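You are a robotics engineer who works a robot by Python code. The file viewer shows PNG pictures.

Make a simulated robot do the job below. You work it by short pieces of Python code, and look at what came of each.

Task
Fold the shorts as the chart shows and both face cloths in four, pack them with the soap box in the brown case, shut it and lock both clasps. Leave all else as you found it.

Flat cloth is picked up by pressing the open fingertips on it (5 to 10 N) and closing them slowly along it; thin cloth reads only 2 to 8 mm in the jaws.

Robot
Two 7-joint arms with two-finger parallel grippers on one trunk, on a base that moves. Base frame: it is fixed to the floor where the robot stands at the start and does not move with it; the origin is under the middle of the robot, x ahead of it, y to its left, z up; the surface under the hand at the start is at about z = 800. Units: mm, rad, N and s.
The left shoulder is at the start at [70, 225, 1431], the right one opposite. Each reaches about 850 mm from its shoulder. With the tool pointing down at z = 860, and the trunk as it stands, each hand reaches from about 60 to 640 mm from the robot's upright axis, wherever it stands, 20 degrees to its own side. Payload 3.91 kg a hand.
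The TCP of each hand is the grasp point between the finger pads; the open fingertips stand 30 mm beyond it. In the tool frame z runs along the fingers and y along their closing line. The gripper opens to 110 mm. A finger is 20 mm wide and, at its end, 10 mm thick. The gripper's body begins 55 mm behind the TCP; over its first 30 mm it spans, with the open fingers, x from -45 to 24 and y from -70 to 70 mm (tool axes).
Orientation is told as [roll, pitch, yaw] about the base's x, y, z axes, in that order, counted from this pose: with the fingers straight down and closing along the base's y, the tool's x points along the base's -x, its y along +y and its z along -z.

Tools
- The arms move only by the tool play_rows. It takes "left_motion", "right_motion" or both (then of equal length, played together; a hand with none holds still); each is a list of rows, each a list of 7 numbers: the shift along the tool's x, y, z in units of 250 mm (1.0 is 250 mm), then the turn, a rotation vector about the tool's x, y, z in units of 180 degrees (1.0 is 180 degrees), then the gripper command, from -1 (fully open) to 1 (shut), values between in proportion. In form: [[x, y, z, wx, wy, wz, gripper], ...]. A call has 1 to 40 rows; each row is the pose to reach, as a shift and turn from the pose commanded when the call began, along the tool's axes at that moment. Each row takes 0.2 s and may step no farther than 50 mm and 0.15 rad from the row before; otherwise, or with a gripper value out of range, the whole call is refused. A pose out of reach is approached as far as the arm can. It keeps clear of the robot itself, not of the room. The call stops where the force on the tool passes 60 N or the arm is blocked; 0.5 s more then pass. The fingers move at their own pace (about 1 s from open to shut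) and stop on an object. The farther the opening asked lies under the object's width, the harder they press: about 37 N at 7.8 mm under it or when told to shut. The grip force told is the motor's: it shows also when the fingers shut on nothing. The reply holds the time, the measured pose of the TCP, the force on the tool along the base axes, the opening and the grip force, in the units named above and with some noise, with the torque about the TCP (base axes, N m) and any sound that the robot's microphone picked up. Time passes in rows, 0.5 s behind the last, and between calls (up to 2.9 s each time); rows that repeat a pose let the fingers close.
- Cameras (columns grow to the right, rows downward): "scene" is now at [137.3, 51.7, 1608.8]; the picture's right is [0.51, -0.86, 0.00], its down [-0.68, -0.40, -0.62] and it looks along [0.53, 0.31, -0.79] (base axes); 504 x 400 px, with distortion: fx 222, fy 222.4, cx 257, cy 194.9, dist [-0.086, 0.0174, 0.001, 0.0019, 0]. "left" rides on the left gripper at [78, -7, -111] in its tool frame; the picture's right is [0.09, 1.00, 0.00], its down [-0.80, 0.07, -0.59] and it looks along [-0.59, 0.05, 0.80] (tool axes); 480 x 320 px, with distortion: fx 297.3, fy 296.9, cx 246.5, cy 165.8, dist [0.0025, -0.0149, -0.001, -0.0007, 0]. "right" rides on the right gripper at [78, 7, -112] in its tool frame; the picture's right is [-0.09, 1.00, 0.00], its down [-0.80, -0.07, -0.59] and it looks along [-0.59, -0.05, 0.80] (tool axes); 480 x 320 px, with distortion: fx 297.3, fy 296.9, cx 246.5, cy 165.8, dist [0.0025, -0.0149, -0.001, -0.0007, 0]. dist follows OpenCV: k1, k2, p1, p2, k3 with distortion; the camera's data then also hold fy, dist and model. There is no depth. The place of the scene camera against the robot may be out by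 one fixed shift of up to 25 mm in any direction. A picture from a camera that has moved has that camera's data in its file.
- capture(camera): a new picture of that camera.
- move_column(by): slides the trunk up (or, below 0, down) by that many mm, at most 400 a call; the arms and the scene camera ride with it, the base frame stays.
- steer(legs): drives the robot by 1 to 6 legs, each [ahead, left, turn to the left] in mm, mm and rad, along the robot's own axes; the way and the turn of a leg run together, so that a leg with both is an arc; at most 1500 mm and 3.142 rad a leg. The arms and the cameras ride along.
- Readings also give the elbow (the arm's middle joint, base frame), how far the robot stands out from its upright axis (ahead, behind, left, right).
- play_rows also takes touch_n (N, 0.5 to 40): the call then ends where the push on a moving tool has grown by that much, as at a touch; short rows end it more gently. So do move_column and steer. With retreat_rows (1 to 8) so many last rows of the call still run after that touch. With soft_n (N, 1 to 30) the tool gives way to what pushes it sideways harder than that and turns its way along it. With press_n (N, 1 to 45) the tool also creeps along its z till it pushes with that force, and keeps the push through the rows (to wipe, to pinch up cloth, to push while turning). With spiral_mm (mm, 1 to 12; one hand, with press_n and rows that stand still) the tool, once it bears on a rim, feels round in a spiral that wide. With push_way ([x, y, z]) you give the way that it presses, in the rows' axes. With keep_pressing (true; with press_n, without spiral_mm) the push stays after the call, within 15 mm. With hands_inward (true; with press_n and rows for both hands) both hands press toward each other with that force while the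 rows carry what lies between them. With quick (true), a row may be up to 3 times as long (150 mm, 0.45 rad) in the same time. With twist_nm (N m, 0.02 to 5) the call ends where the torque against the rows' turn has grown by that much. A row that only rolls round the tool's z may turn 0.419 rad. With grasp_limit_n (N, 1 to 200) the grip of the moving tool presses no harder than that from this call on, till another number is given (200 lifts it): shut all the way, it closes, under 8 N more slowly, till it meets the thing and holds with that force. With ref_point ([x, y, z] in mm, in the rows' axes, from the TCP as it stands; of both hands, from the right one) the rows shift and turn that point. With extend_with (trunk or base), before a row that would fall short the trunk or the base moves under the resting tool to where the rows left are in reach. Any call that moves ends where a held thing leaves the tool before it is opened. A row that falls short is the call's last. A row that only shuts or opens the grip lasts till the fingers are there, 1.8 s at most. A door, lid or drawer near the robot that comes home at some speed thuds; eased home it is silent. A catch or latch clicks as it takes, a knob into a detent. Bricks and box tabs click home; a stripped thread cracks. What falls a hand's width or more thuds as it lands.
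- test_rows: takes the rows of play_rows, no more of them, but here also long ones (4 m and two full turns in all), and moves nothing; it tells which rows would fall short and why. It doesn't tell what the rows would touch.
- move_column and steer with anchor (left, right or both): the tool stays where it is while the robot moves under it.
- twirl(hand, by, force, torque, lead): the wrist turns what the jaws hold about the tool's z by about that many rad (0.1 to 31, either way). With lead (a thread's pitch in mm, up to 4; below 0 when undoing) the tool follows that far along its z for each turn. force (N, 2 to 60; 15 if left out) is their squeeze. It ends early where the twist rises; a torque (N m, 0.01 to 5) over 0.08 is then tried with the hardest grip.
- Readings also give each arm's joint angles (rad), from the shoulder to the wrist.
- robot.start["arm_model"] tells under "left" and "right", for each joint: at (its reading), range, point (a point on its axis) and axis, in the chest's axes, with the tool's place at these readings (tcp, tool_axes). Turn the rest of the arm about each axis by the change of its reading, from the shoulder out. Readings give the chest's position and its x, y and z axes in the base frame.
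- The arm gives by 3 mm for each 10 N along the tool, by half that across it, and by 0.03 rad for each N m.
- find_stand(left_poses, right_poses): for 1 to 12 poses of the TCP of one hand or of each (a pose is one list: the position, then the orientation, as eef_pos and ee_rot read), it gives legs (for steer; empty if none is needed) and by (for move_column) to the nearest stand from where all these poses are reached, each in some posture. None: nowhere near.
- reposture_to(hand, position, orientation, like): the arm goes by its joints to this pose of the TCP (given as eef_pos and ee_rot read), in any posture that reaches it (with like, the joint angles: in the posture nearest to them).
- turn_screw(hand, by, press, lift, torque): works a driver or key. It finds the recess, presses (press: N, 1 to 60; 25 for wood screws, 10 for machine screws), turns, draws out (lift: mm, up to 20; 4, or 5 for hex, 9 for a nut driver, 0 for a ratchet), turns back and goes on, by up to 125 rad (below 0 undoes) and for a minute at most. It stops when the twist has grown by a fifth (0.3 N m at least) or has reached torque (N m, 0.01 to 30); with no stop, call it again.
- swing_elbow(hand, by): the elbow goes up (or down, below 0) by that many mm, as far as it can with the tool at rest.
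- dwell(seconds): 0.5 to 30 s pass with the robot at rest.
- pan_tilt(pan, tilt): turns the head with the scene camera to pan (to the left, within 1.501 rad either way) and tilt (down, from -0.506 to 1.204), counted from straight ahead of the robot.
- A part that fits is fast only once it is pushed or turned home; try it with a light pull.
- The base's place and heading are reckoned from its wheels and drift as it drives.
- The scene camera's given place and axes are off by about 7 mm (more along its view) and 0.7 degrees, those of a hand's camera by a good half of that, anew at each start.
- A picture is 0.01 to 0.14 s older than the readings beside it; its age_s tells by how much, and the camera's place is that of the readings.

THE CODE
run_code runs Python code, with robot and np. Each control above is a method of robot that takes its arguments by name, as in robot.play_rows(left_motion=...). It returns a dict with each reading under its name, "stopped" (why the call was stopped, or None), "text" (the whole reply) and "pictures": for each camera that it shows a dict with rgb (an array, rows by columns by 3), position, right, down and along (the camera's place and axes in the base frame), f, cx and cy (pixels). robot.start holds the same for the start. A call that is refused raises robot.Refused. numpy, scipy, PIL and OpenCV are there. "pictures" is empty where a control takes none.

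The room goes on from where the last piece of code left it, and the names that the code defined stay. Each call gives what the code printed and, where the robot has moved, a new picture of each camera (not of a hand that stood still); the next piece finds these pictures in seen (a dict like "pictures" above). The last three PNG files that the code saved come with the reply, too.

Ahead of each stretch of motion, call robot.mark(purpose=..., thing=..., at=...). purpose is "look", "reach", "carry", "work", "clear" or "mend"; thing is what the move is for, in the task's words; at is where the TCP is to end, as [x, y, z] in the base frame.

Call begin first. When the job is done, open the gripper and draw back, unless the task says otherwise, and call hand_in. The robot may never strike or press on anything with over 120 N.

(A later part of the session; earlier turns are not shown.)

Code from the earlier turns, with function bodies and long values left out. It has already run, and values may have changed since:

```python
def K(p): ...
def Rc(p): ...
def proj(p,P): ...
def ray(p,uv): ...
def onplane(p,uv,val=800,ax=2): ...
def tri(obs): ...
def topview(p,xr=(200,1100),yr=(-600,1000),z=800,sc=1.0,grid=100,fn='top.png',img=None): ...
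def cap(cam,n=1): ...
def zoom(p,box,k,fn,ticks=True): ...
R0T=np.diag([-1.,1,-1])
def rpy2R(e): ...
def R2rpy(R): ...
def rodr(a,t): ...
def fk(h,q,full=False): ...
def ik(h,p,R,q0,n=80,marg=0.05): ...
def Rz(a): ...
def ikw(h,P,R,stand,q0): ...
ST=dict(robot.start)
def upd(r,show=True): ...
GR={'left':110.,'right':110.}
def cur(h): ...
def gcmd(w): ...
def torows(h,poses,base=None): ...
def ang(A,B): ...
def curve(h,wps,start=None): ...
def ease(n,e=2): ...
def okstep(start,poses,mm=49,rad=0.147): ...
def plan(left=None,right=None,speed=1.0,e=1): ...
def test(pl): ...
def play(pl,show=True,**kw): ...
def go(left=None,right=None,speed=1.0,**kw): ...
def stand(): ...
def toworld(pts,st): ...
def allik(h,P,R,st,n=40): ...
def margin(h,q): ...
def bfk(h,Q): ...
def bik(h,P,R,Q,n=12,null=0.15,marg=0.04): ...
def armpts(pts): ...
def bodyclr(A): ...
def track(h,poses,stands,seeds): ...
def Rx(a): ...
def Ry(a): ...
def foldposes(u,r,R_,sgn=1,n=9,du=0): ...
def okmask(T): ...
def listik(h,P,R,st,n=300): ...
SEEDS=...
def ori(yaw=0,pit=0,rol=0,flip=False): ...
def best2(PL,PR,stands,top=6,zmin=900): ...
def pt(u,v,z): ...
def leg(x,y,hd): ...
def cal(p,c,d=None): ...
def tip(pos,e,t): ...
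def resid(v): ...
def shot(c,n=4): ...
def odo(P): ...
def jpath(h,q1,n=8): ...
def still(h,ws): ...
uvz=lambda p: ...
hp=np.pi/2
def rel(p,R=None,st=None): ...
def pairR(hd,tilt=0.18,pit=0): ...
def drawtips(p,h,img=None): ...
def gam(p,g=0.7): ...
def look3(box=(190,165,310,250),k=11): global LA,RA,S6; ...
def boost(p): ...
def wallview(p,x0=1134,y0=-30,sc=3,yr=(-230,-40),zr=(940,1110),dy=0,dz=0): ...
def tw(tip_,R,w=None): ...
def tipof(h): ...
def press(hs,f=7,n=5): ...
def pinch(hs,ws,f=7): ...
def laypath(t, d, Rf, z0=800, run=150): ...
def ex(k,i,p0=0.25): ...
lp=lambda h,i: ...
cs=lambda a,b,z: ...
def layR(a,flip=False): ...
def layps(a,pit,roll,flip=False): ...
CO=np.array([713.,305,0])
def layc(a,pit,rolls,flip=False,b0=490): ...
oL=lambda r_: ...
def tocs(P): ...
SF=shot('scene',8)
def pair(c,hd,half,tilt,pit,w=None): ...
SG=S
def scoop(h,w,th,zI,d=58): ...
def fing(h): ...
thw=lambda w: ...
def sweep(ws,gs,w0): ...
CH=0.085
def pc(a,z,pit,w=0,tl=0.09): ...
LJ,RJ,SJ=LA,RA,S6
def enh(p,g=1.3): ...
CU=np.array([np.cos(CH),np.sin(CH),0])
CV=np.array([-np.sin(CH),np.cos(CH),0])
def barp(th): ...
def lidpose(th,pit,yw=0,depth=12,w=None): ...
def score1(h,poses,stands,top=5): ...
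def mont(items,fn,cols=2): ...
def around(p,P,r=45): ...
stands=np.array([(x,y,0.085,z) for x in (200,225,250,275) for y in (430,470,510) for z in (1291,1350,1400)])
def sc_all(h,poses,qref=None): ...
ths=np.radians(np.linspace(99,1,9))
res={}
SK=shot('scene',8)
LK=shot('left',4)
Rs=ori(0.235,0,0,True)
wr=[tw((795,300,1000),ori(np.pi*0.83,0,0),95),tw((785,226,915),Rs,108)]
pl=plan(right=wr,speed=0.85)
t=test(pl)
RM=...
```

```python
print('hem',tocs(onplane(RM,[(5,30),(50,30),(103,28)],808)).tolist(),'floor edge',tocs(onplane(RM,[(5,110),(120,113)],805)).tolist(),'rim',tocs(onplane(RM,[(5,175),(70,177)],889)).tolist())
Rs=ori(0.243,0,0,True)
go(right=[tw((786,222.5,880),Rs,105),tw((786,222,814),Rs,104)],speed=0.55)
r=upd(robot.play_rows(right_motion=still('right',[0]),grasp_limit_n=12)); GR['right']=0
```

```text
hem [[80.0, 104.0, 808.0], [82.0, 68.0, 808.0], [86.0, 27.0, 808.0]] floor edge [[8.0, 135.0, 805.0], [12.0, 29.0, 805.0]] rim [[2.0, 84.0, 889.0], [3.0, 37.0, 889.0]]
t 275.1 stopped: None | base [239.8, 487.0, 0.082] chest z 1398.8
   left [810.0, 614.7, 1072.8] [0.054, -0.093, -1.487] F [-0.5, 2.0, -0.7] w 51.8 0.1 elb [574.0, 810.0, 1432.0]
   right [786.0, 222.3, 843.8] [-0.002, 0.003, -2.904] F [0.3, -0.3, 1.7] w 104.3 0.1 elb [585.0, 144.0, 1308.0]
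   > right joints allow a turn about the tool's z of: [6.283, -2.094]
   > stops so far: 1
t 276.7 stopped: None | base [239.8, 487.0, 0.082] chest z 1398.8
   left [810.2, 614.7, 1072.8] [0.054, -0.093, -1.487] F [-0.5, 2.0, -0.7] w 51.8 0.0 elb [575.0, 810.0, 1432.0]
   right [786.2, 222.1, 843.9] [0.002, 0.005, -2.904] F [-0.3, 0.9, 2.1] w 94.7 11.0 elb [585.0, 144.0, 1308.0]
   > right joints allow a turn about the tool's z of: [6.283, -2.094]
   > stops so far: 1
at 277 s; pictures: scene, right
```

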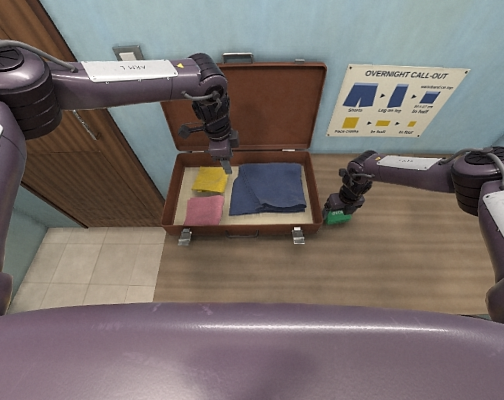

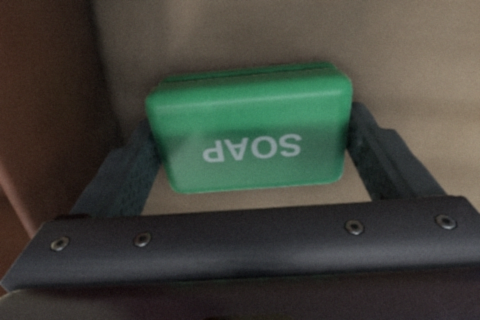

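```python
print(proj(SK,barp(np.radians(99))))
Rc=ori(CH,0,0,True)
wr=[tw((785,222,880),Rs,0),tw((778,255,925),Rs,0),tw(cs(46,62,925),Rc,0),tw(cs(45,92,885),Rc,0)]
wl=[tw(cs(190,300,1180),Rz(CH)@Ry(-0.6)@Rx(-0.13)@Rz(-hp)@R0T,42),lidpose(np.radians(99),-1.05,-0.15,depth=-95,w=36)]
pl=plan(left=wl,right=wr,speed=0.6); t=test(pl)
if 'every row is in reach' in t['text']:
    robot.mark(purpose="carry",thing="soap box",at=list(map(float,cs(45,92,849).round())))
    play(pl)
    RM=shot('right',3); LM=shot('left',5); SM=shot('scene',4)
    zoom(gam(RM),(0,0,480,220),2,'b.png'); zoom(LM,(0,0,480,220),3,'a.png')
```

```text
[239.07489149  52.62085501]
test(13 rows): every row is in reach
t 280.2 stopped: None | base [239.8, 487.0, 0.082] chest z 1398.0
   left [971.4, 612.6, 1309.8] [1.056, -0.075, -1.616] F [-1.3, 4.3, 0.1] w 35.0 0.0 elb [543.0, 843.0, 1502.0]
   right [750.2, 401.1, 915.2] [-0.002, -0.003, -3.051] F [-0.9, -0.3, -0.3] w 94.7 10.9 elb [611.0, 197.0, 1332.0]
   > left joints allow a turn about the tool's z of: [4.189, -4.712]
   > right joints allow a turn about the tool's z of: [4.014, -2.618]
   > stops so far: 1
Traceback (most recent call last):
  File "code125", line 9, in <module>
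    RM=shot('right',3); LM=shot('left',5); SM=shot('scene',4)
  File "code21", line 3, in shot
    def shot(c,n=4): return cal(cap(c,n),c)
                            ~~~^^^^^^^^^^^^
  File "code20", line 5, in cal
    R=Rc(p); q=dict(p); q['position']=np.asarray(p['position'])+R.T@d[:3]
TypeError: 'numpy.ndarray' object is not callable
at 280 s; pictures: scene, right, left
```

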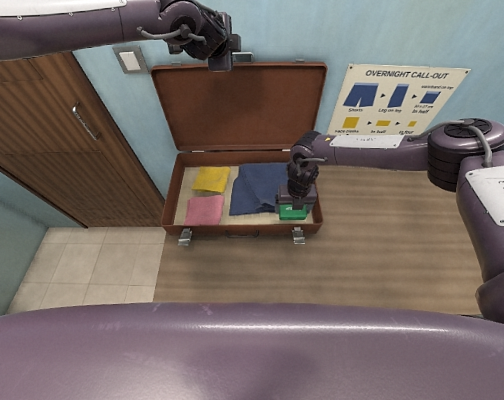

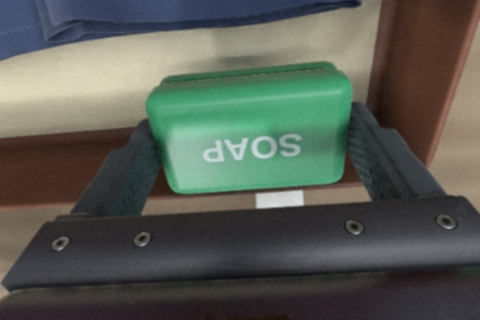

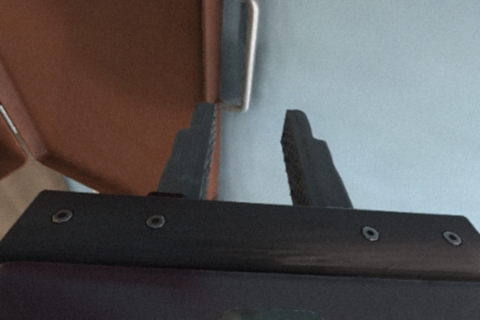

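```python
RcS=Rc
def Rc(p): return np.array([p['right'],p['down'],p['along']],float)
RM=shot('right',3); LM=shot('left',6); SM=shot('scene',4)
print('hem',tocs(onplane(RM,[(5,58),(50,47),(200,23),(355,5)],808)).tolist(),'floor edge',tocs(onplane(RM,[(5,138),(110,127)],805)).tolist(),'rim',tocs(onplane(RM,[(5,208),(70,204),(230,195)],887)).tolist())
print(tocs(tipof('right')))
zoom(gam(LM),(170,0,310,140),7,'a.png'); zoom(gam(RM),(0,0,480,220),2,'b.png')
print(proj(LM,np.array([barp(np.radians(99))+CV*s for s in(-42,0,42)])))
```

```text
hem [[72.0, 266.0, 808.0], [77.0, 229.0, 808.0], [83.0, 122.0, 808.0], [86.0, 20.0, 808.0]] floor edge [[6.0, 307.0, 805.0], [9.0, 212.0, 805.0]] rim [[-1.0, 255.0, 887.0], [-1.0, 211.0, 887.0], [-1.0, 107.0, 887.0]]
[[ 45.  93. 885.]]
[[243.42906447 109.25102951]
 [248.00962325  64.77544331]
 [253.90154674   7.46469075]]
at 280 s; pictures: a.png, b.png
```

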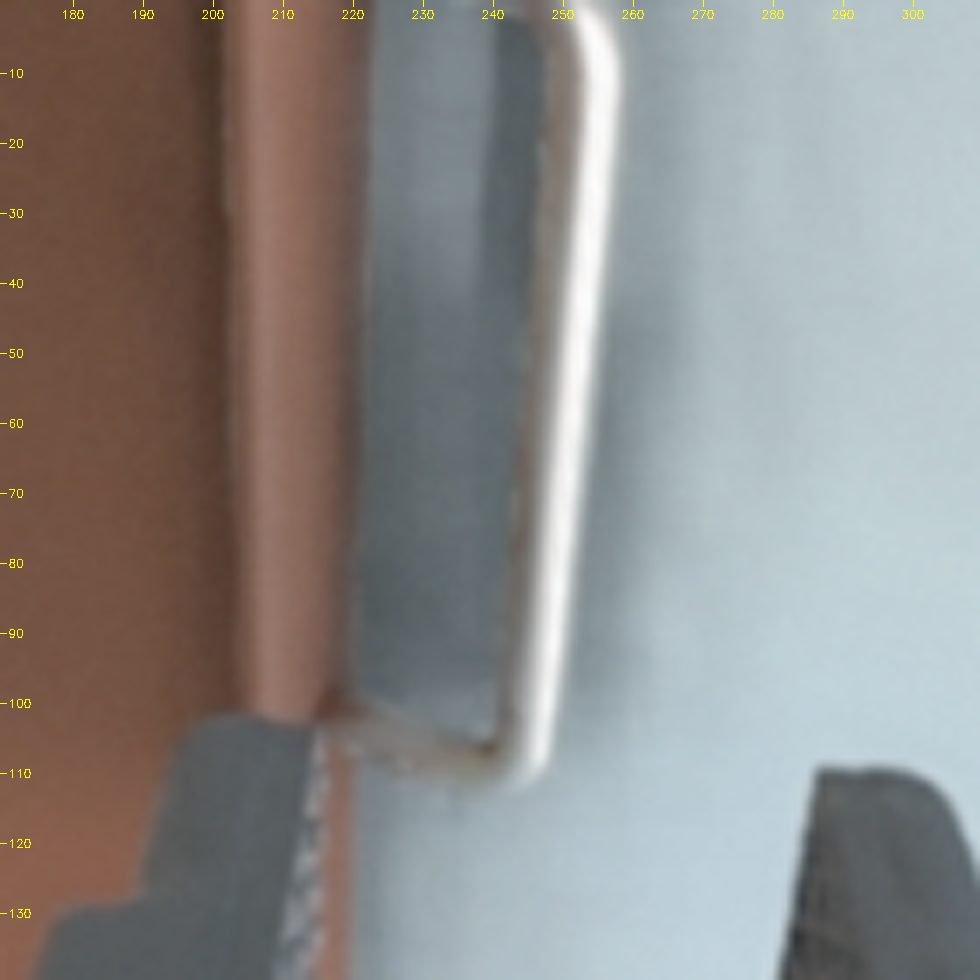

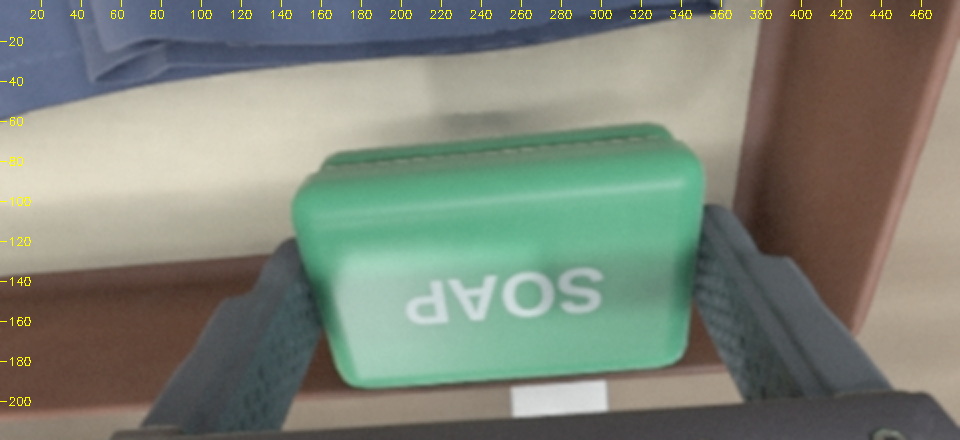

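```python
go(right=[tw(cs(46,92,819),RcS,0)],speed=0.35)
print(tocs(tipof('right')))
```

```text
t 282.3 stopped: None | base [239.8, 487.0, 0.082] chest z 1398.0
   left [971.0, 612.8, 1309.8] [1.056, -0.075, -1.616] F [-1.3, 4.0, -0.8] w 35.0 0.0 elb [543.0, 843.0, 1502.0]
   right [750.4, 400.3, 849.0] [0.0, 0.004, -3.06] F [-0.6, 1.4, 1.1] w 94.7 10.6 elb [604.0, 222.0, 1292.0]
   > right joints allow a turn about the tool's z of: [6.283, -2.618]
   > stops so far: 1
[[ 45.  92. 819.]]
at 282 s; pictures: scene, right
```

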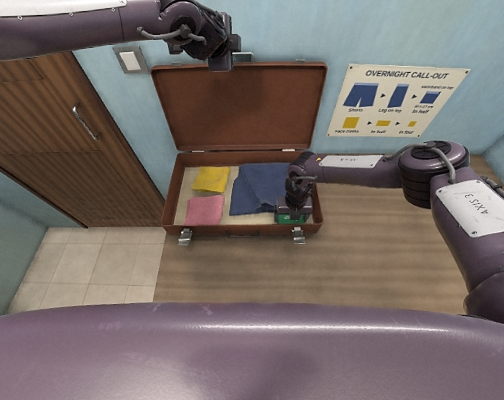

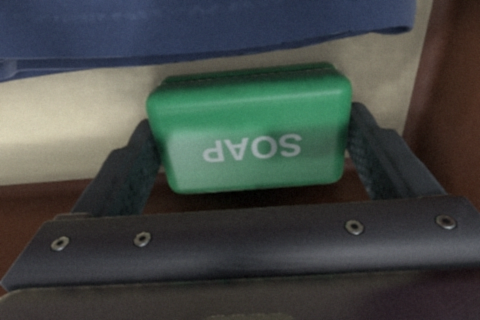

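```python
PC=-0.85
Rk=ori(CH+0.2,PC,0,True)
wr=[tw(cs(45,92,890),RcS,108),tw(cs(20,88,935),ori(CH,-0.15,0,True),80),tw(cs(-60,74,938),ori(CH+0.12,-0.55,0,True),30),tw(cs(-112,68,905),Rk,0)]
GR['right']=108
pl=plan(right=wr,speed=0.7); t=test(pl)
if 'every row is in reach' in t['text']:
    robot.mark(purpose="clear",thing="soap box",at=list(map(float,wr[-1][0].round())))
    upd(robot.play_rows(right_motion=still('right',[108])),False)
    play(plan(right=wr,speed=0.7))
    RN=shot('right',5); SN=shot('scene',8)
    zoom(RN,(0,0,480,220),3,'b.png'); zoom(enh(SN),(150,130,340,260),5,'a.png')
    mont([(enh(SG),(165,25,345,135),3),(enh(SJ),(330,30,504,140),3),(enh(SF),(335,30,504,140),3),(enh(SN),(315,50,485,160),3)],'c.png')
else: GR['right']=0
```

```text
test(11 rows): every row is in reach
t 286.2 stopped: None | base [239.8, 486.9, 0.082] chest z 1397.9
   left [971.5, 612.1, 1309.8] [1.056, -0.075, -1.616] F [-1.8, 4.8, 0.1] w 35.0 0.0 elb [544.0, 842.0, 1501.0]
   right [574.2, 356.0, 924.4] [0.004, 0.846, -2.852] F [-0.7, 0.1, 0.1] w 71.7 0.1 elb [512.0, 82.0, 1253.0]
   > right joints allow a turn about the tool's z of: [5.411, -0.873]
   > stops so far: 1
at 287 s; pictures: scene, right, b.png, a.png, c.png
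```

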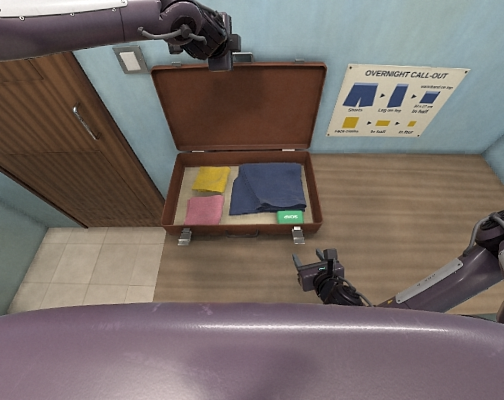

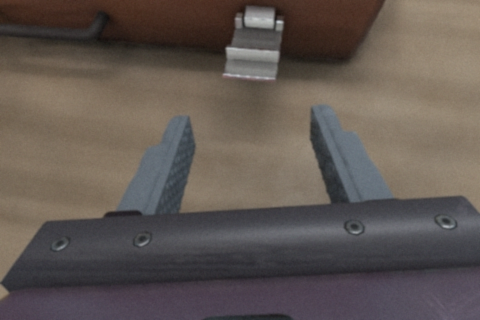

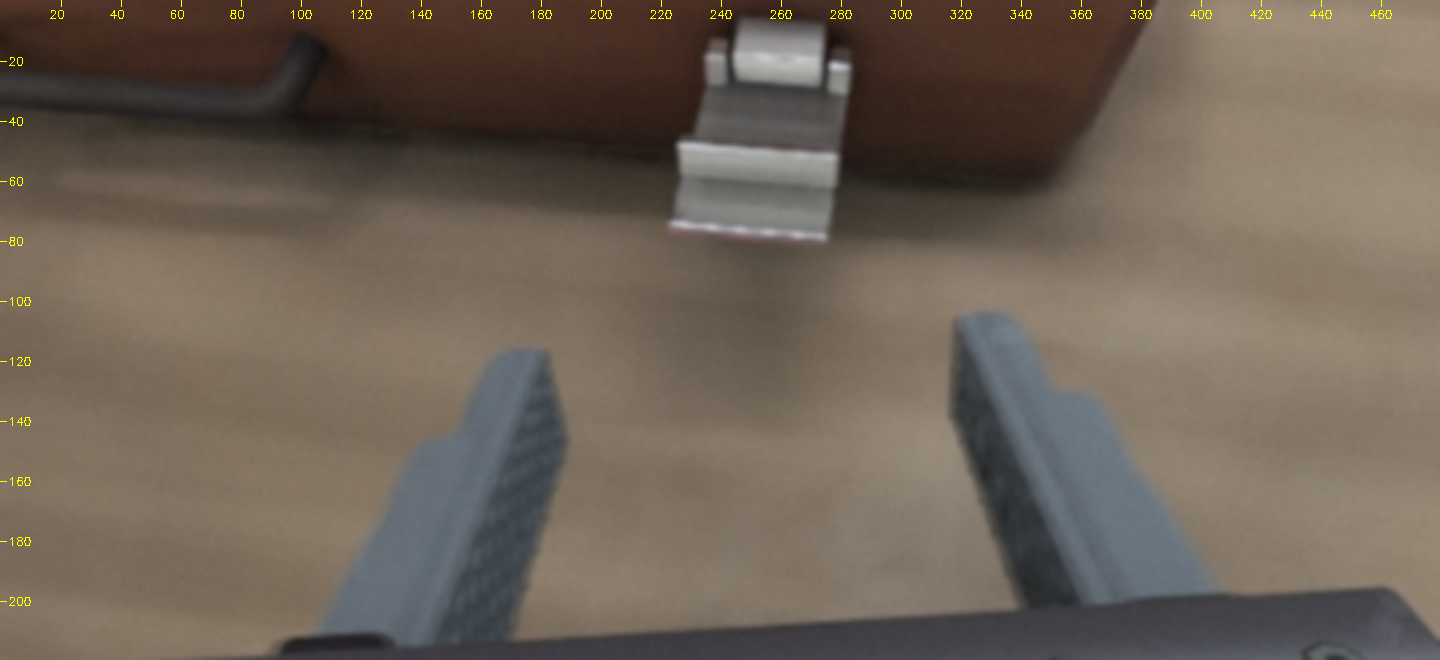

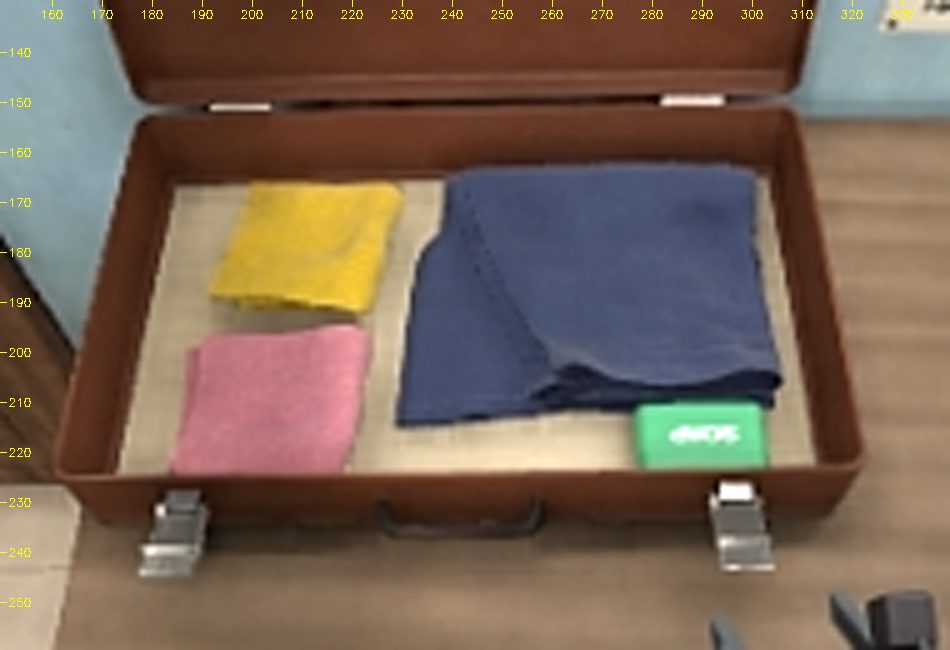

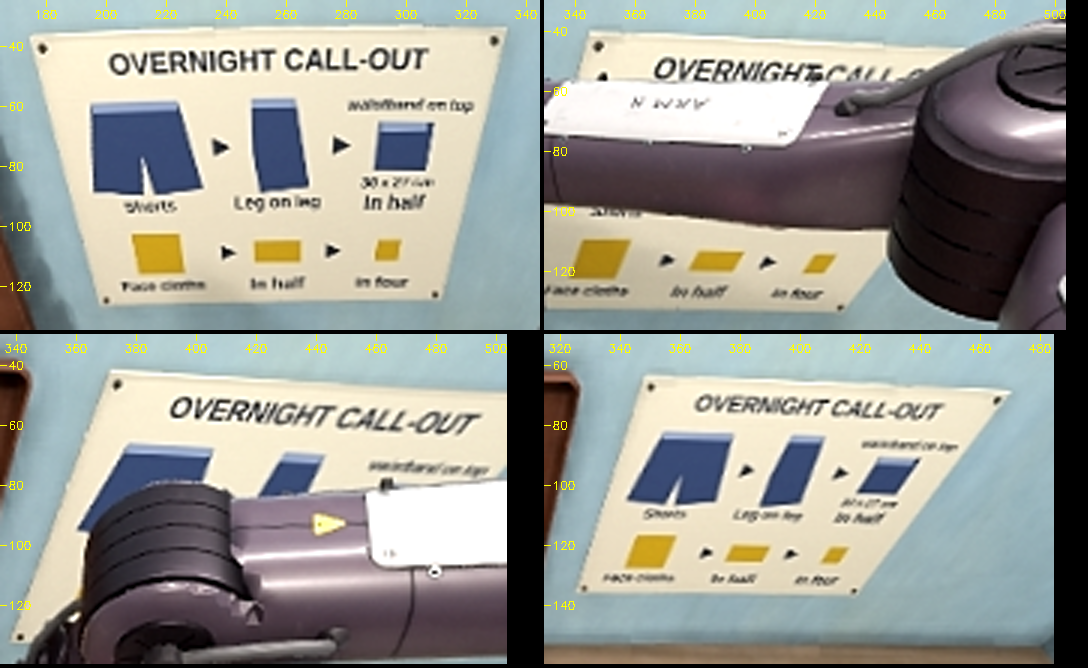

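```python
for k,o in {'TL':[(SG,(178.7,40.7)),(SJ,(347.7,45)),(SF,(373.5,46.5)),(SN,(350,67.3))],'BL':[(SG,(200,124.7)),(SF,(341.5,130.5)),(SN,(328,134.7))],'TR':[(SG,(329.3,38)),(SN,(465.7,71.5))],'BR':[(SG,(309.7,122.7)),(SJ,(428,132)),(SN,(417.5,135.3))]}.items():
    X,e=tri(o); print(k,X,tocs(X)[0],e)
mont([(enh(SF),(75,5,135,60),8),(enh(SJ),(40,10,100,65),8),(enh(SN),(100,35,160,90),8),(enh(SK),(210,45,270,70),8)],'a.png')
print('bar',tri([(LM,(244,108)),(SK,(251.5,54)),(SF,(251,24.5)),(SJ,(220.5,26))]),tri([(LM,(253,6)),(SK,(224.5,55)),(SF,(216,25)),(SJ,(186,27.5))]))
print('clasp tip',tocs(onplane(RN,[(223.5,75),(275.5,79)],873)),'rib',tocs(onplane(RN,[(226,48),(279,51.5)],876)))
print(ST['right_width'])
```

```text
TL [1128.7  241.7 1195.6] [ 409.  -98. 1196.] [[-0.0, 1.4], [0.3, -0.0], [-1.0, -0.2], [0.9, -0.9]]
BL [1123.8  243.2  906.3] [404. -96. 906.] [[-0.1, 0.9], [-0.8, 0.2], [0.8, -1.0]]
TR [1168.5 -167.8 1192.6] [ 414. -510. 1193.] [[-0.3, 1.1], [0.5, -0.9]]
BR [1167.8 -166.6  897.7] [ 413. -509.  898.] [[-0.1, 0.9], [-0.2, -0.1], [0.4, -0.7]]
bar (array([1083.4,  561.5, 1246.6]), [[-2.0, -0.2], [1.1, -1.1], [-1.7, 0.4], [0.2, 0.2]]) (array([1076.6,  644.5, 1246.1]), [[-1.4, 0.2], [0.7, -1.4], [-1.1, 0.9], [0.2, 0.4]])
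clasp tip [[-67.  93. 873.]
 [-66.  57. 873.]] rib [[-49.  93. 876.]
 [-47.  58. 876.]]
71.7
at 287 s; pictures: a.png
```

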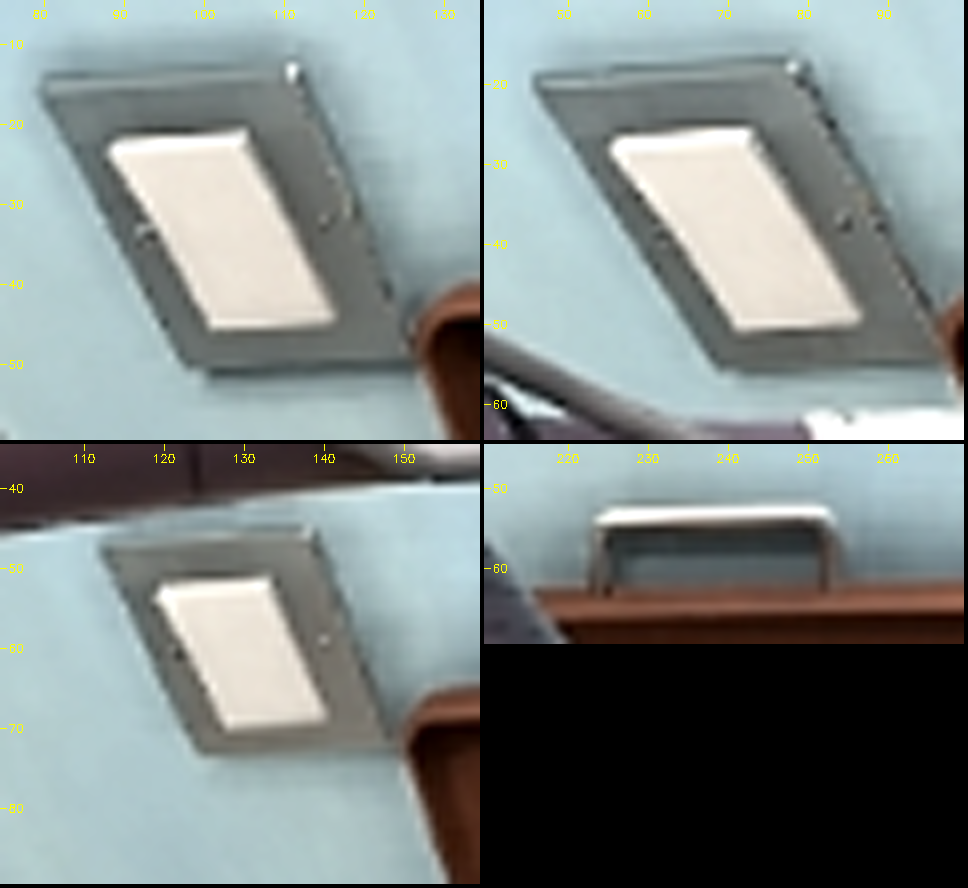

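```python
for k,o in {'plate TR':[(SF,(111,13.5)),(SJ,(78.5,18)),(SN,(138.3,46))],'rocker BR':[(SF,(116,44.5)),(SJ,(87,49.5)),(SN,(140,69))],'rocker BL':[(SF,(101,45.5)),(SJ,(71.5,50.5)),(SN,(128,70))]}.items():
    X,e=tri(o); print(k,X,tocs(X)[0],e)
X=tri([(SF,(116,44.5)),(SJ,(87,49.5)),(SN,(140,69))])[0]
its=[]
for n in('S0','SA','SB','SD'):
    p=globals()[n]; b,uv=around(p,X,30); print(n,uv); its.append((enh(p),b,8))
mont(its,'a.png')
def edge_rows(p,cols,r0,r1):
    im=p['rgb'].astype(float); out=[]
    for c in cols:
        s=(im[r0:r1,c-2:c+3,2]-im[r0:r1,c-2:c+3,0]).mean(1); mid=(s[:3].mean()+s[-3:].mean())/2
        i=np.where((s[:-1]>mid)&(s[1:]<=mid))[0][0]; out.append((c,r0+i+(s[i]-mid)/(s[i]-s[i+1])))
    return out
e=edge_rows(SN,[320,350,390,430,470],145,162); print(tocs(onplane(SN,e,800)).tolist())
e=edge_rows(SG,[195,240,280,310],138,156); print(tocs(onplane(SG,e,800)).tolist())
```

```text
plate TR [1060.9  896.7 1280.4] [ 397.  560. 1280.] [[-1.7, 0.9], [0.5, 0.2], [1.0, -0.9]]
rocker BR [1063.1  923.7 1208.7] [ 401.  587. 1209.] [[-1.6, 1.0], [0.5, 0.1], [0.9, -0.9]]
rocker BL [1049.6  958.4 1213.3] [ 391.  622. 1213.] [[-1.6, 0.9], [0.6, 0.2], [0.8, -0.9]]
S0 (np.float64(201.10609125744378), np.float64(50.886513541084554))
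SA (np.float64(-14.651555564305113), np.float64(28.221310738617007))
SB (np.float64(146.29078535469085), np.float64(19.318880088109694))
SD (np.float64(188.86937623757774), np.float64(10.421798445435769))
[[390.0, -80.0, 800.0], [391.0, -222.0, 800.0], [391.0, -417.0, 800.0], [391.0, -621.0, 800.0], [392.0, -836.0, 800.0]]
[[399.0, -53.0, 800.0], [398.0, -239.0, 800.0], [397.0, -403.0, 800.0], [399.0, -526.0, 800.0]]
at 287 s; pictures: a.png
```

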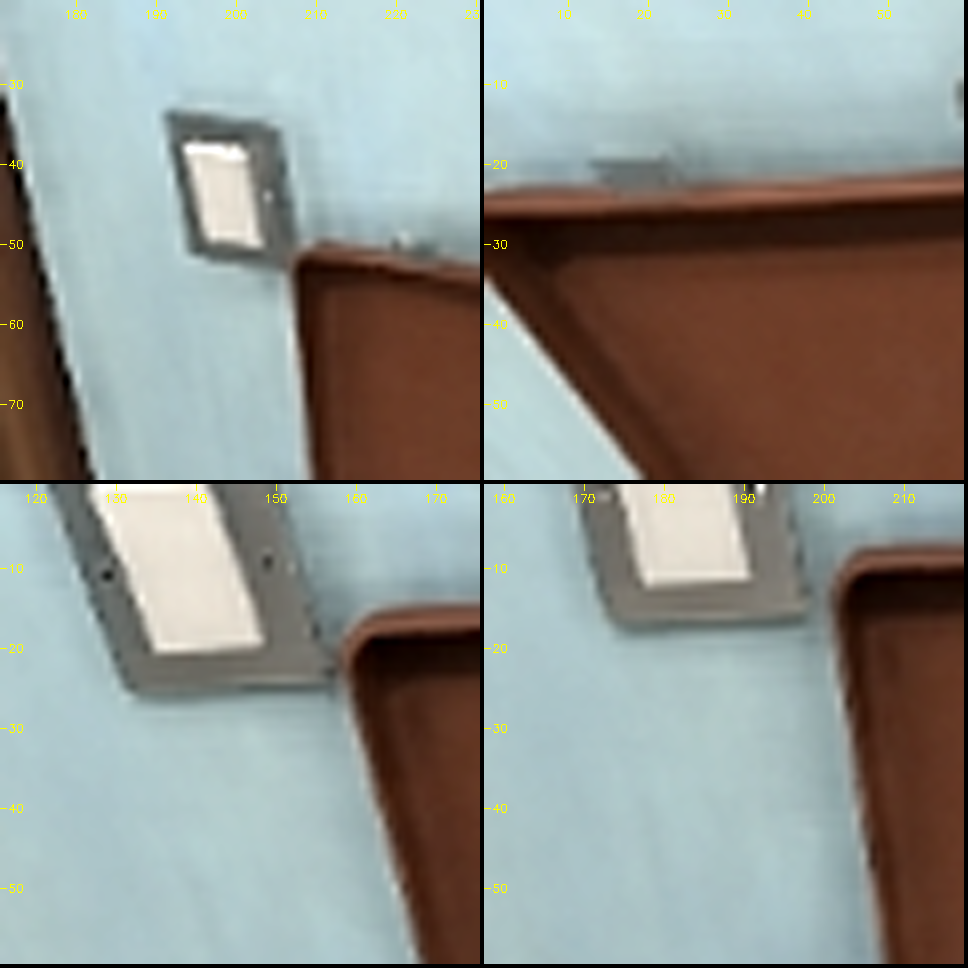

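```python
bR=np.array([1083.4,561.5,1246.6]); bL=np.array([1076.6,644.5,1246.1]); bm=(bR+bL)/2
d=bm-CO; ba,HB=d@CU,d@CV; HA,HZ=336.,887.
HR=np.hypot(ba-HA,bm[2]-HZ); TH0=np.arctan2(bm[2]-HZ,HA-ba); print(ba,HB,HR,np.degrees(TH0))
def lidprof(deg):
    return np.interp(deg,[0,30,60,88,99],[-0.68,-0.75,-0.85,-1.0,-1.4]),np.interp(deg,[0,60,99],[-0.15,-0.15,-0.06]),np.interp(deg,[0,75,88,99],[12,13,8,8])
def lp(deg,w=None,dd=0):
    p_,y_,d_=lidprof(deg); return lidpose(np.radians(deg),p_,y_,d_+dd,w)
D0=np.degrees(TH0)
wl=[lp(D0,20,-40)]
full=plan(left=wl+[lp(D0,20)]+[lp(t,12) for t in (94,88,75,60,45,30,15,1.5)],speed=0.9); t=test(full)
if 'every row is in reach' in t['text']:
    robot.mark(purpose="reach",thing="lid of the case",at=list(map(float,lp(D0)[0].round())))
    go(left=wl,speed=0.6)
    LN=shot('left',6); zoom(gam(LN),(160,0,340,200),5,'a.png')
    print(proj(LN,np.array([barp(TH0)+CV*s for s in(-42,0,25)])))
```

```text
390.9745200174606 265.76667341319586 363.53076946958714 98.69785670638139
test(19 rows): every row is in reach
t 291.2 stopped: None | base [239.8, 487.0, 0.082] chest z 1399.2
   left [1019.0, 602.9, 1257.4] [1.391, -0.009, -1.552] F [-1.0, 2.8, -0.8] w 19.7 0.1 elb [574.0, 798.0, 1456.0]
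   right [573.9, 356.2, 925.3] [0.0, 0.848, -2.855] F [-1.1, 0.4, 0.2] w 0.0 0.1 elb [511.0, 81.0, 1254.0]
   > left joints allow a turn about the tool's z of: [4.189, -4.712]
   > stops so far: 1
[[242.87931682 151.904769  ]
 [248.47653206  98.39690808]
 [252.65940047  58.31569597]]
at 291 s; pictures: scene, right, left, a.png
```

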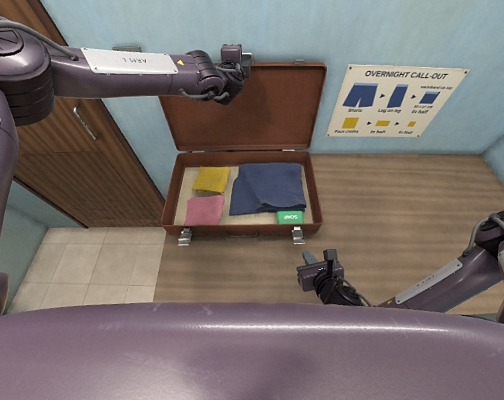

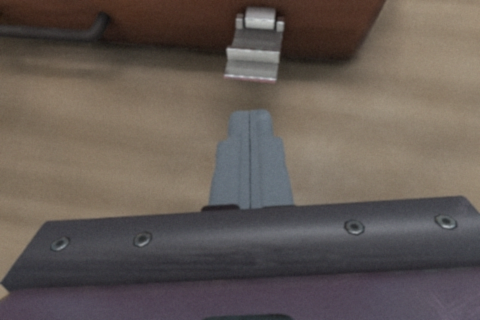

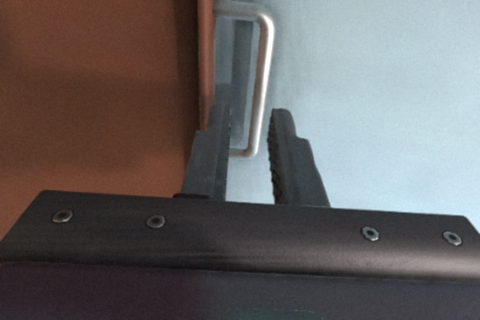

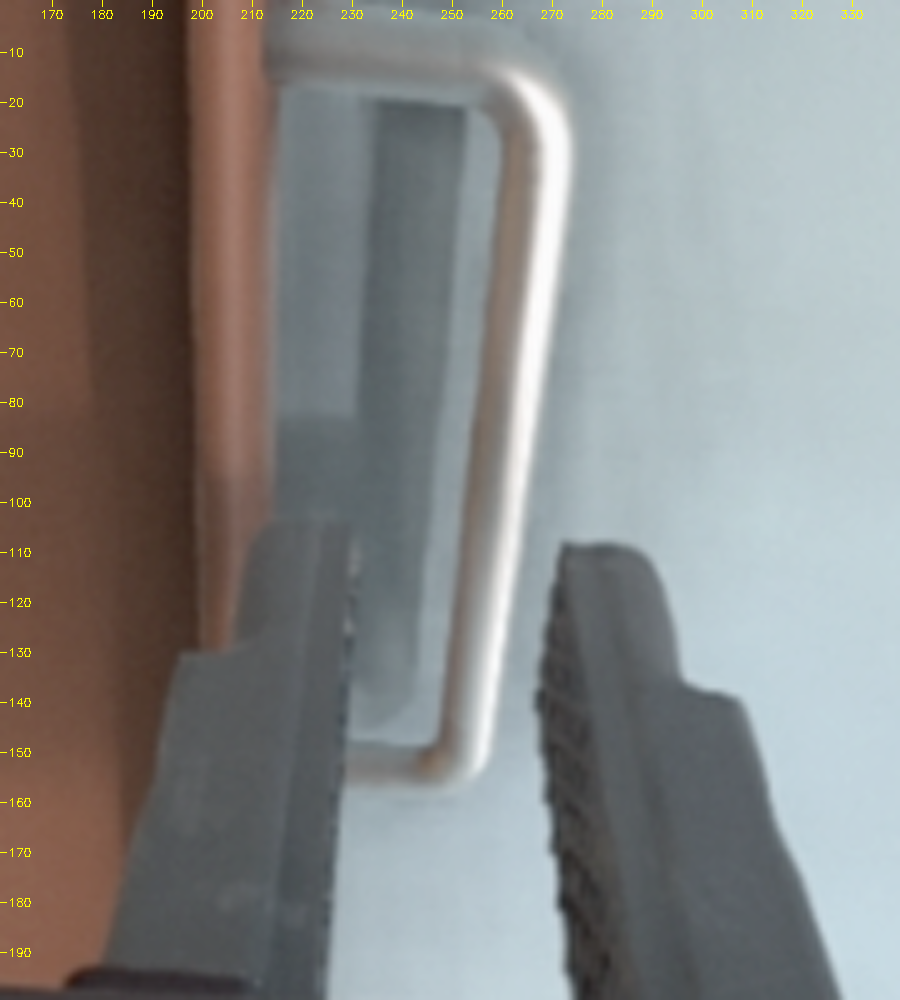

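```python
def barfit(obs):
    # obs: list of (pic,[uv on centre line]) ; find line parallel to CV: unknown a,z
    from scipy.optimize import least_squares
    def res(x):
        out=[]
        for p,uvs in obs:
            d=ray(p,uvs); o=np.array(p['position']); P=cs(x[0],0,x[1])
            n=np.cross(d,CV); n/=np.linalg.norm(n,axis=1,keepdims=True); out+=list(n@(P-o))
        return out
    r=least_squares(res,[390,1247]); return r.x.round(1),np.round(r.fun,1)
print(barfit([(LM,[(252.6,20),(249.3,55),(246,90)]),(LN,[(266.5,35),(261,80),(254.5,135)])]))
for o in ([(LM,(244,108)),(LN,(252,151))],[(LM,(252.5,5)),(LN,(265,21))]):
    X,e=tri(o); print(X,tocs(X),e)
print(barfit([(LM,[(203,30),(204.5,80)]),(LN,[(197.5,20),(199,80)])]),barfit([(LM,[(222,30),(220.5,80)]),(LN,[(214.5,30),(214,70)])]))
print('shadow',barfit([(LM,[(243.5,20),(242,45)]),(LN,[(243,25),(240,70),(236.5,130)])]))
print(LM['position'],LN['position'],cur('left')[0],R2rpy(cur('left')[1]),lp(D0,20,-40)[0],R2rpy(lp(D0,20,-40)[1]))
p,R=cur('left'); print(proj(LN,np.array([p+R@[10,10,30],p+R@[10,-10,30]])))
```

```text
(array([ 380.8, 1253.6]), array([ 0.2,  0. , -0.2,  0.2,  0.1, -0.3]))
[1073.5  569.  1253.6] [[ 382.  232. 1254.]] [[0.2, -0.6], [-0.2, 0.8]]
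[1066.3  648.8 1251.9] [[ 381.  313. 1252.]] [[0.1, -1.6], [0.1, 2.0]]
(array([ 368.7, 1221.8]), array([ 0.4, -0.4,  0.2, -0.2])) (array([ 387.9, 1224.8]), array([ 0.1, -0.1,  0.1, -0.1]))
shadow (array([ 393.9, 1239.3]), array([ 0.2, -0.2,  0.5,  0.2, -0.7]))
[ 874.48707907  694.93819525 1350.65445912] [ 907.12620197  675.50336152 1268.09819667] [1019.   602.9 1257.4] [ 1.391 -0.009 -1.552] [1019.0343287   601.57994836 1257.53795675] [ 1.38934042 -0.01096657 -1.54549586]
[[270.35966472 105.91443159]
 [231.38826231 102.53117382]]
at 291 s; pictures: none, as the robot has not moved
```

```python
HA,HZ,HB=338.,887.,268.
ba,bz=381.5,1253.3
HR=np.hypot(ba-HA,bz-HZ); TH0=np.arctan2(bz-HZ,HA-ba); D0=np.degrees(TH0); print(HR,D0)
def lidprof(deg):
    return np.interp(deg,[0,30,60,86,D0],[-0.68,-0.75,-0.85,-1.0,-1.4]),np.interp(deg,[0,60,D0],[-0.15,-0.15,-0.06]),np.interp(deg,[0,72,86,D0],[13,14,8,8])
go(left=[lp(D0,20,-24),lp(D0,20)],speed=0.25,touch_n=7)
LO=shot('left',6); zoom(gam(LO),(160,0,340,200),5,'a.png')
print(proj(LO,np.array([barp(TH0)+CV*s for s in(-38,0,25,43)])))
```

```text
368.873880886137 96.77244917076497
t 292.9 stopped: None | base [239.8, 487.0, 0.082] chest z 1399.2
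   left [1048.6, 603.6, 1256.5] [1.396, -0.007, -1.543] F [-2.3, 4.8, -0.5] w 19.7 0.0 elb [582.0, 779.0, 1440.0]
   right [574.2, 355.9, 925.2] [-0.002, 0.848, -2.855] F [-0.9, 0.5, 0.1] w 0.0 0.0 elb [511.0, 81.0, 1254.0]
   > left joints allow a turn about the tool's z of: [4.189, -4.712]
   > stops so far: 1
[[244.00560835 183.25771739]
 [250.32503755 129.01343087]
 [255.71197214  82.66179799]
 [260.44310037  41.86871641]]
at 293 s; pictures: scene, left, a.png
```

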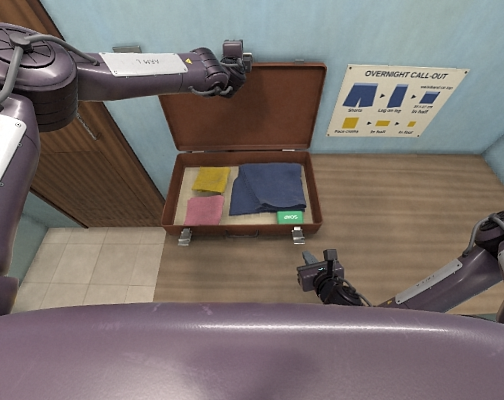

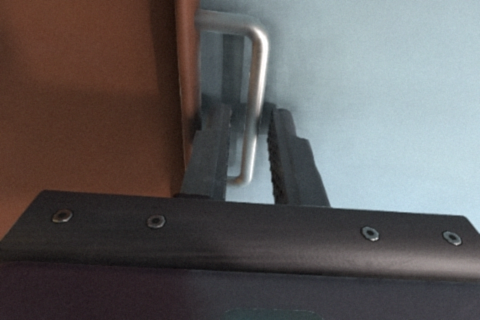

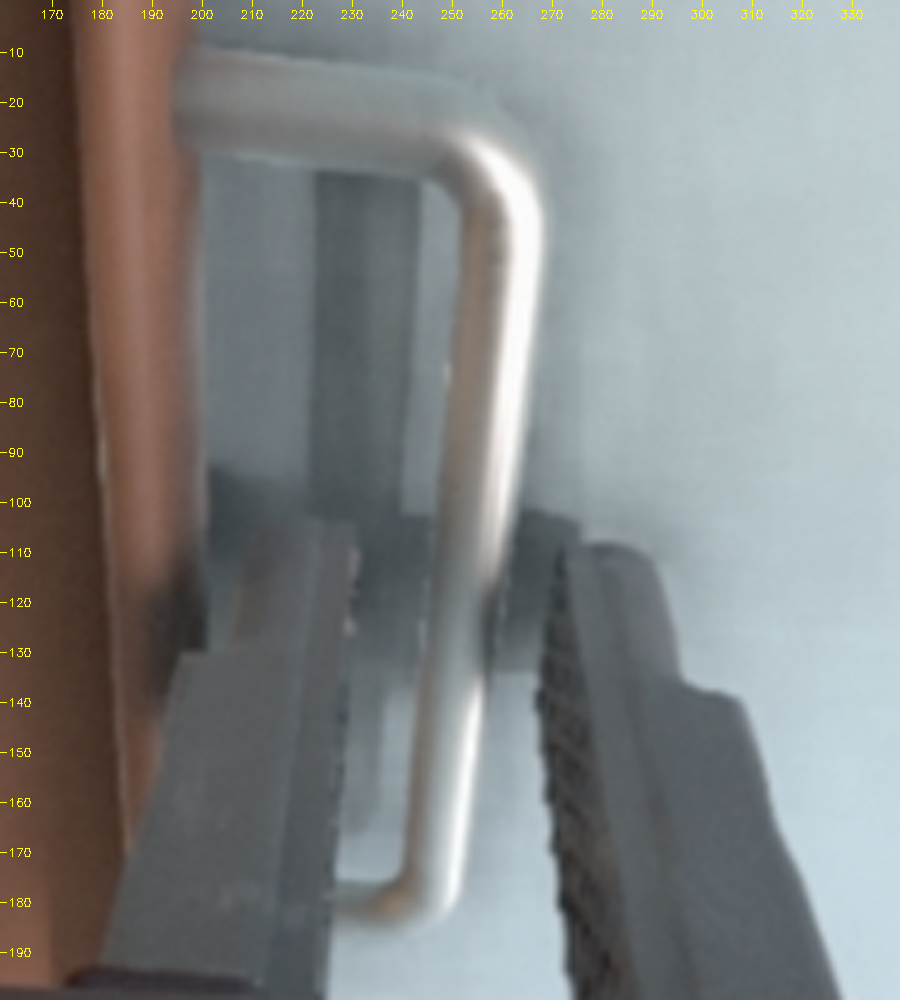

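```python
r=upd(robot.play_rows(left_motion=still('left',[0]),grasp_limit_n=15)); GR['left']=0
if 4<ST['left_width']<12:
    robot.mark(purpose="work",thing="lid of the case",at=list(map(float,lp(1.5)[0].round())))
    go(left=[lp(t,0) for t in (93,90,86)],speed=0.35)
    LO=shot('left',4); zoom(gam(LO),(160,0,340,200),4,'a.png')
    print(proj(LO,np.array([barp(np.radians(86))+CV*s for s in(-38,0,25,43)])))
```

```text
t 294.5 stopped: None | base [239.9, 486.9, 0.082] chest z 1399.2
   left [1048.7, 603.4, 1257.0] [1.401, -0.005, -1.545] F [1.7, 2.5, -0.1] w 7.7 28.1 elb [582.0, 779.0, 1440.0]
   right [574.2, 355.7, 925.2] [-0.002, 0.848, -2.855] F [-0.9, 0.3, 0.2] w 0.0 0.2 elb [511.0, 81.0, 1254.0]
   > left joints allow a turn about the tool's z of: [4.189, -4.712]
   > stops so far: 1
t 296.5 stopped: None | base [239.8, 487.0, 0.082] chest z 1398.0
   left [981.8, 597.5, 1269.2] [1.004, -0.045, -1.555] F [-0.5, 1.4, 0.2] w 7.7 28.4 elb [564.0, 813.0, 1478.0]
   right [573.8, 355.3, 925.2] [-0.002, 0.848, -2.855] F [-0.8, 0.5, 0.2] w 0.0 0.0 elb [511.0, 81.0, 1253.0]
   > left joints allow a turn about the tool's z of: [4.363, -4.712]
   > stops so far: 1
[[241.26673786 178.19403612]
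 [247.40940013 124.75312377]
 [252.67827864  78.8027332 ]
 [257.33104192  38.14731423]]
at 296 s; pictures: scene, left, a.png
```

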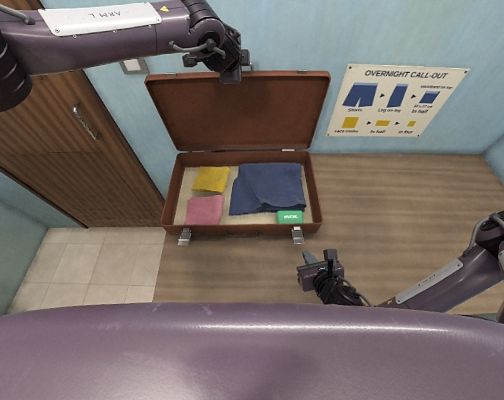

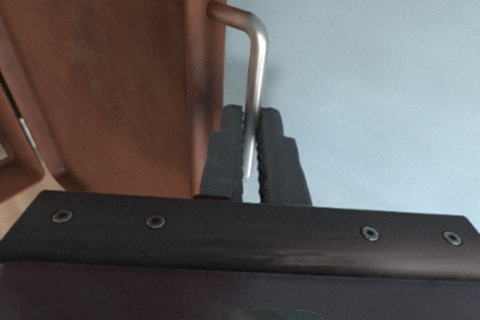

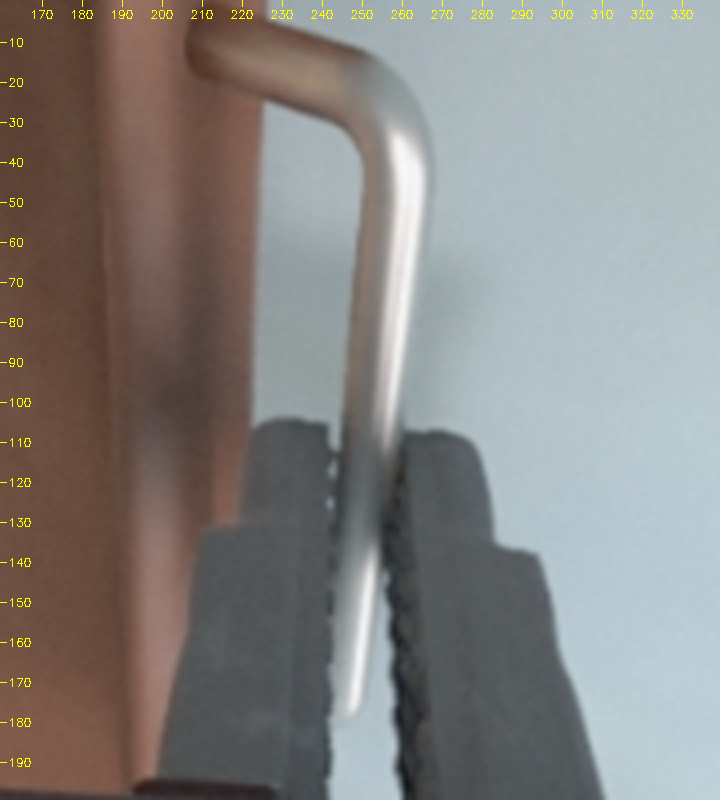

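```python
GR['left']=12
pl=plan(left=[lp(t,12) for t in (79,72,60,45,30,18)],speed=0.5); t=test(pl)
if 'every row is in reach' in t['text']:
    pl['left']=pl['left'][:]
    n=len(pl['left']); k=int(n*0.45)
    play({'left':pl['left'][:k]})
    LO=shot('left',3); zoom(gam(LO),(130,0,370,200),4,'a.png')
    p,R=cur('left'); d=p+(30-14)*R[:,2]-cs(HA,HB,HZ); th=np.arctan2(d[2],-d@CU); print(np.degrees(th))
    print(proj(LO,np.array([barp(th)+CV*s for s in(-38,0,25,43)])))
```

```text
test(18 rows): every row is in reach
t 299.1 stopped: None | base [239.8, 487.0, 0.082] chest z 1398.4
   left [807.9, 585.4, 1200.5] [0.834, -0.11, -1.592] F [-2.3, 3.7, -1.2] w 11.8 0.5 elb [534.0, 877.0, 1474.0]
   right [573.7, 356.2, 925.4] [0.0, 0.848, -2.854] F [-0.3, -0.5, 0.2] w 0.0 0.0 elb [511.0, 81.0, 1254.0]
   > left joints allow a turn about the tool's z of: [4.538, -5.236]
   > stops so far: 1
55.517905796727824
[[243.6904398  188.64272409]
 [251.21430706 138.80434959]
 [257.88035084  94.56776366]
 [263.9386979   54.2974131 ]]
at 299 s; pictures: scene, left, a.png
```

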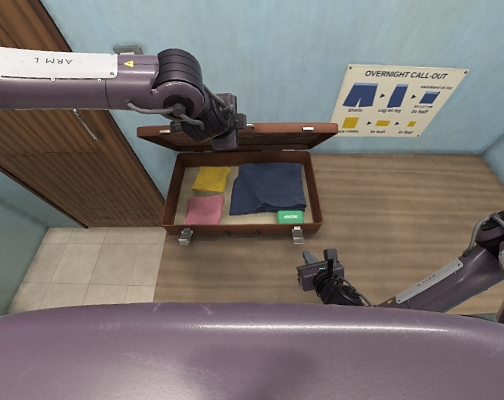

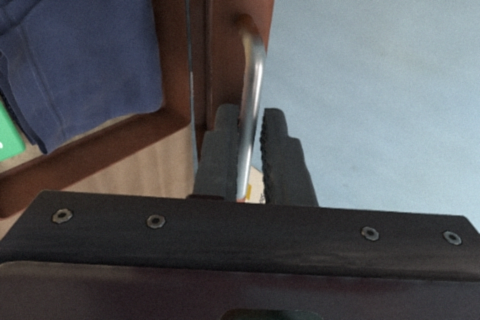

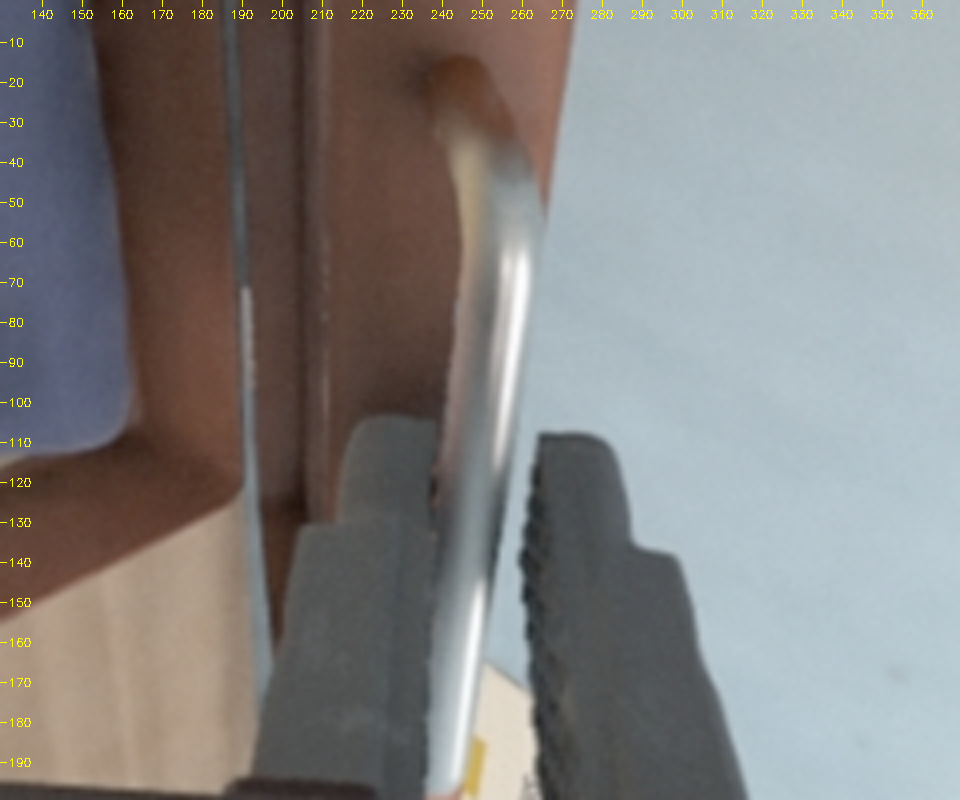

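```python
pl=plan(left=[lp(t,12) for t in (44,32,20,7)],speed=0.5); t=test(pl)
if 'every row is in reach' in t['text']:
    play(pl)
    LO=shot('left',3); zoom(gam(LO),(100,0,400,200),3,'a.png')
    p,R=cur('left'); d=p+(30-13)*R[:,2]-cs(HA,HB,HZ); th=np.arctan2(d[2],-d@CU); print(np.degrees(th))
    print(proj(LO,np.array([barp(th)+CV*s for s in(-38,0,25,43)])))
    RO=shot('right',3); zoom(gam(RO),(0,0,480,200),2,'b.png')
```

```text
test(13 rows): every row is in reach
t 302.1 stopped: None | base [239.8, 487.0, 0.082] chest z 1398.7
   left [651.8, 571.4, 943.8] [0.709, -0.112, -1.583] F [-1.2, 1.9, -3.8] w 12.2 1.2 elb [558.0, 841.0, 1340.0]
   right [574.1, 356.1, 924.9] [0.0, 0.848, -2.854] F [0.6, -0.6, -0.7] w 0.0 0.0 elb [511.0, 81.0, 1254.0]
   > left joints allow a turn about the tool's z of: [4.538, -4.712]
   > stops so far: 1
6.861204634660532
[[243.64721392 185.55270488]
 [250.1178569  135.11428742]
 [255.83640779  90.44440909]
 [261.02169152  49.8640097 ]]
at 302 s; pictures: scene, left, a.png, b.png
```

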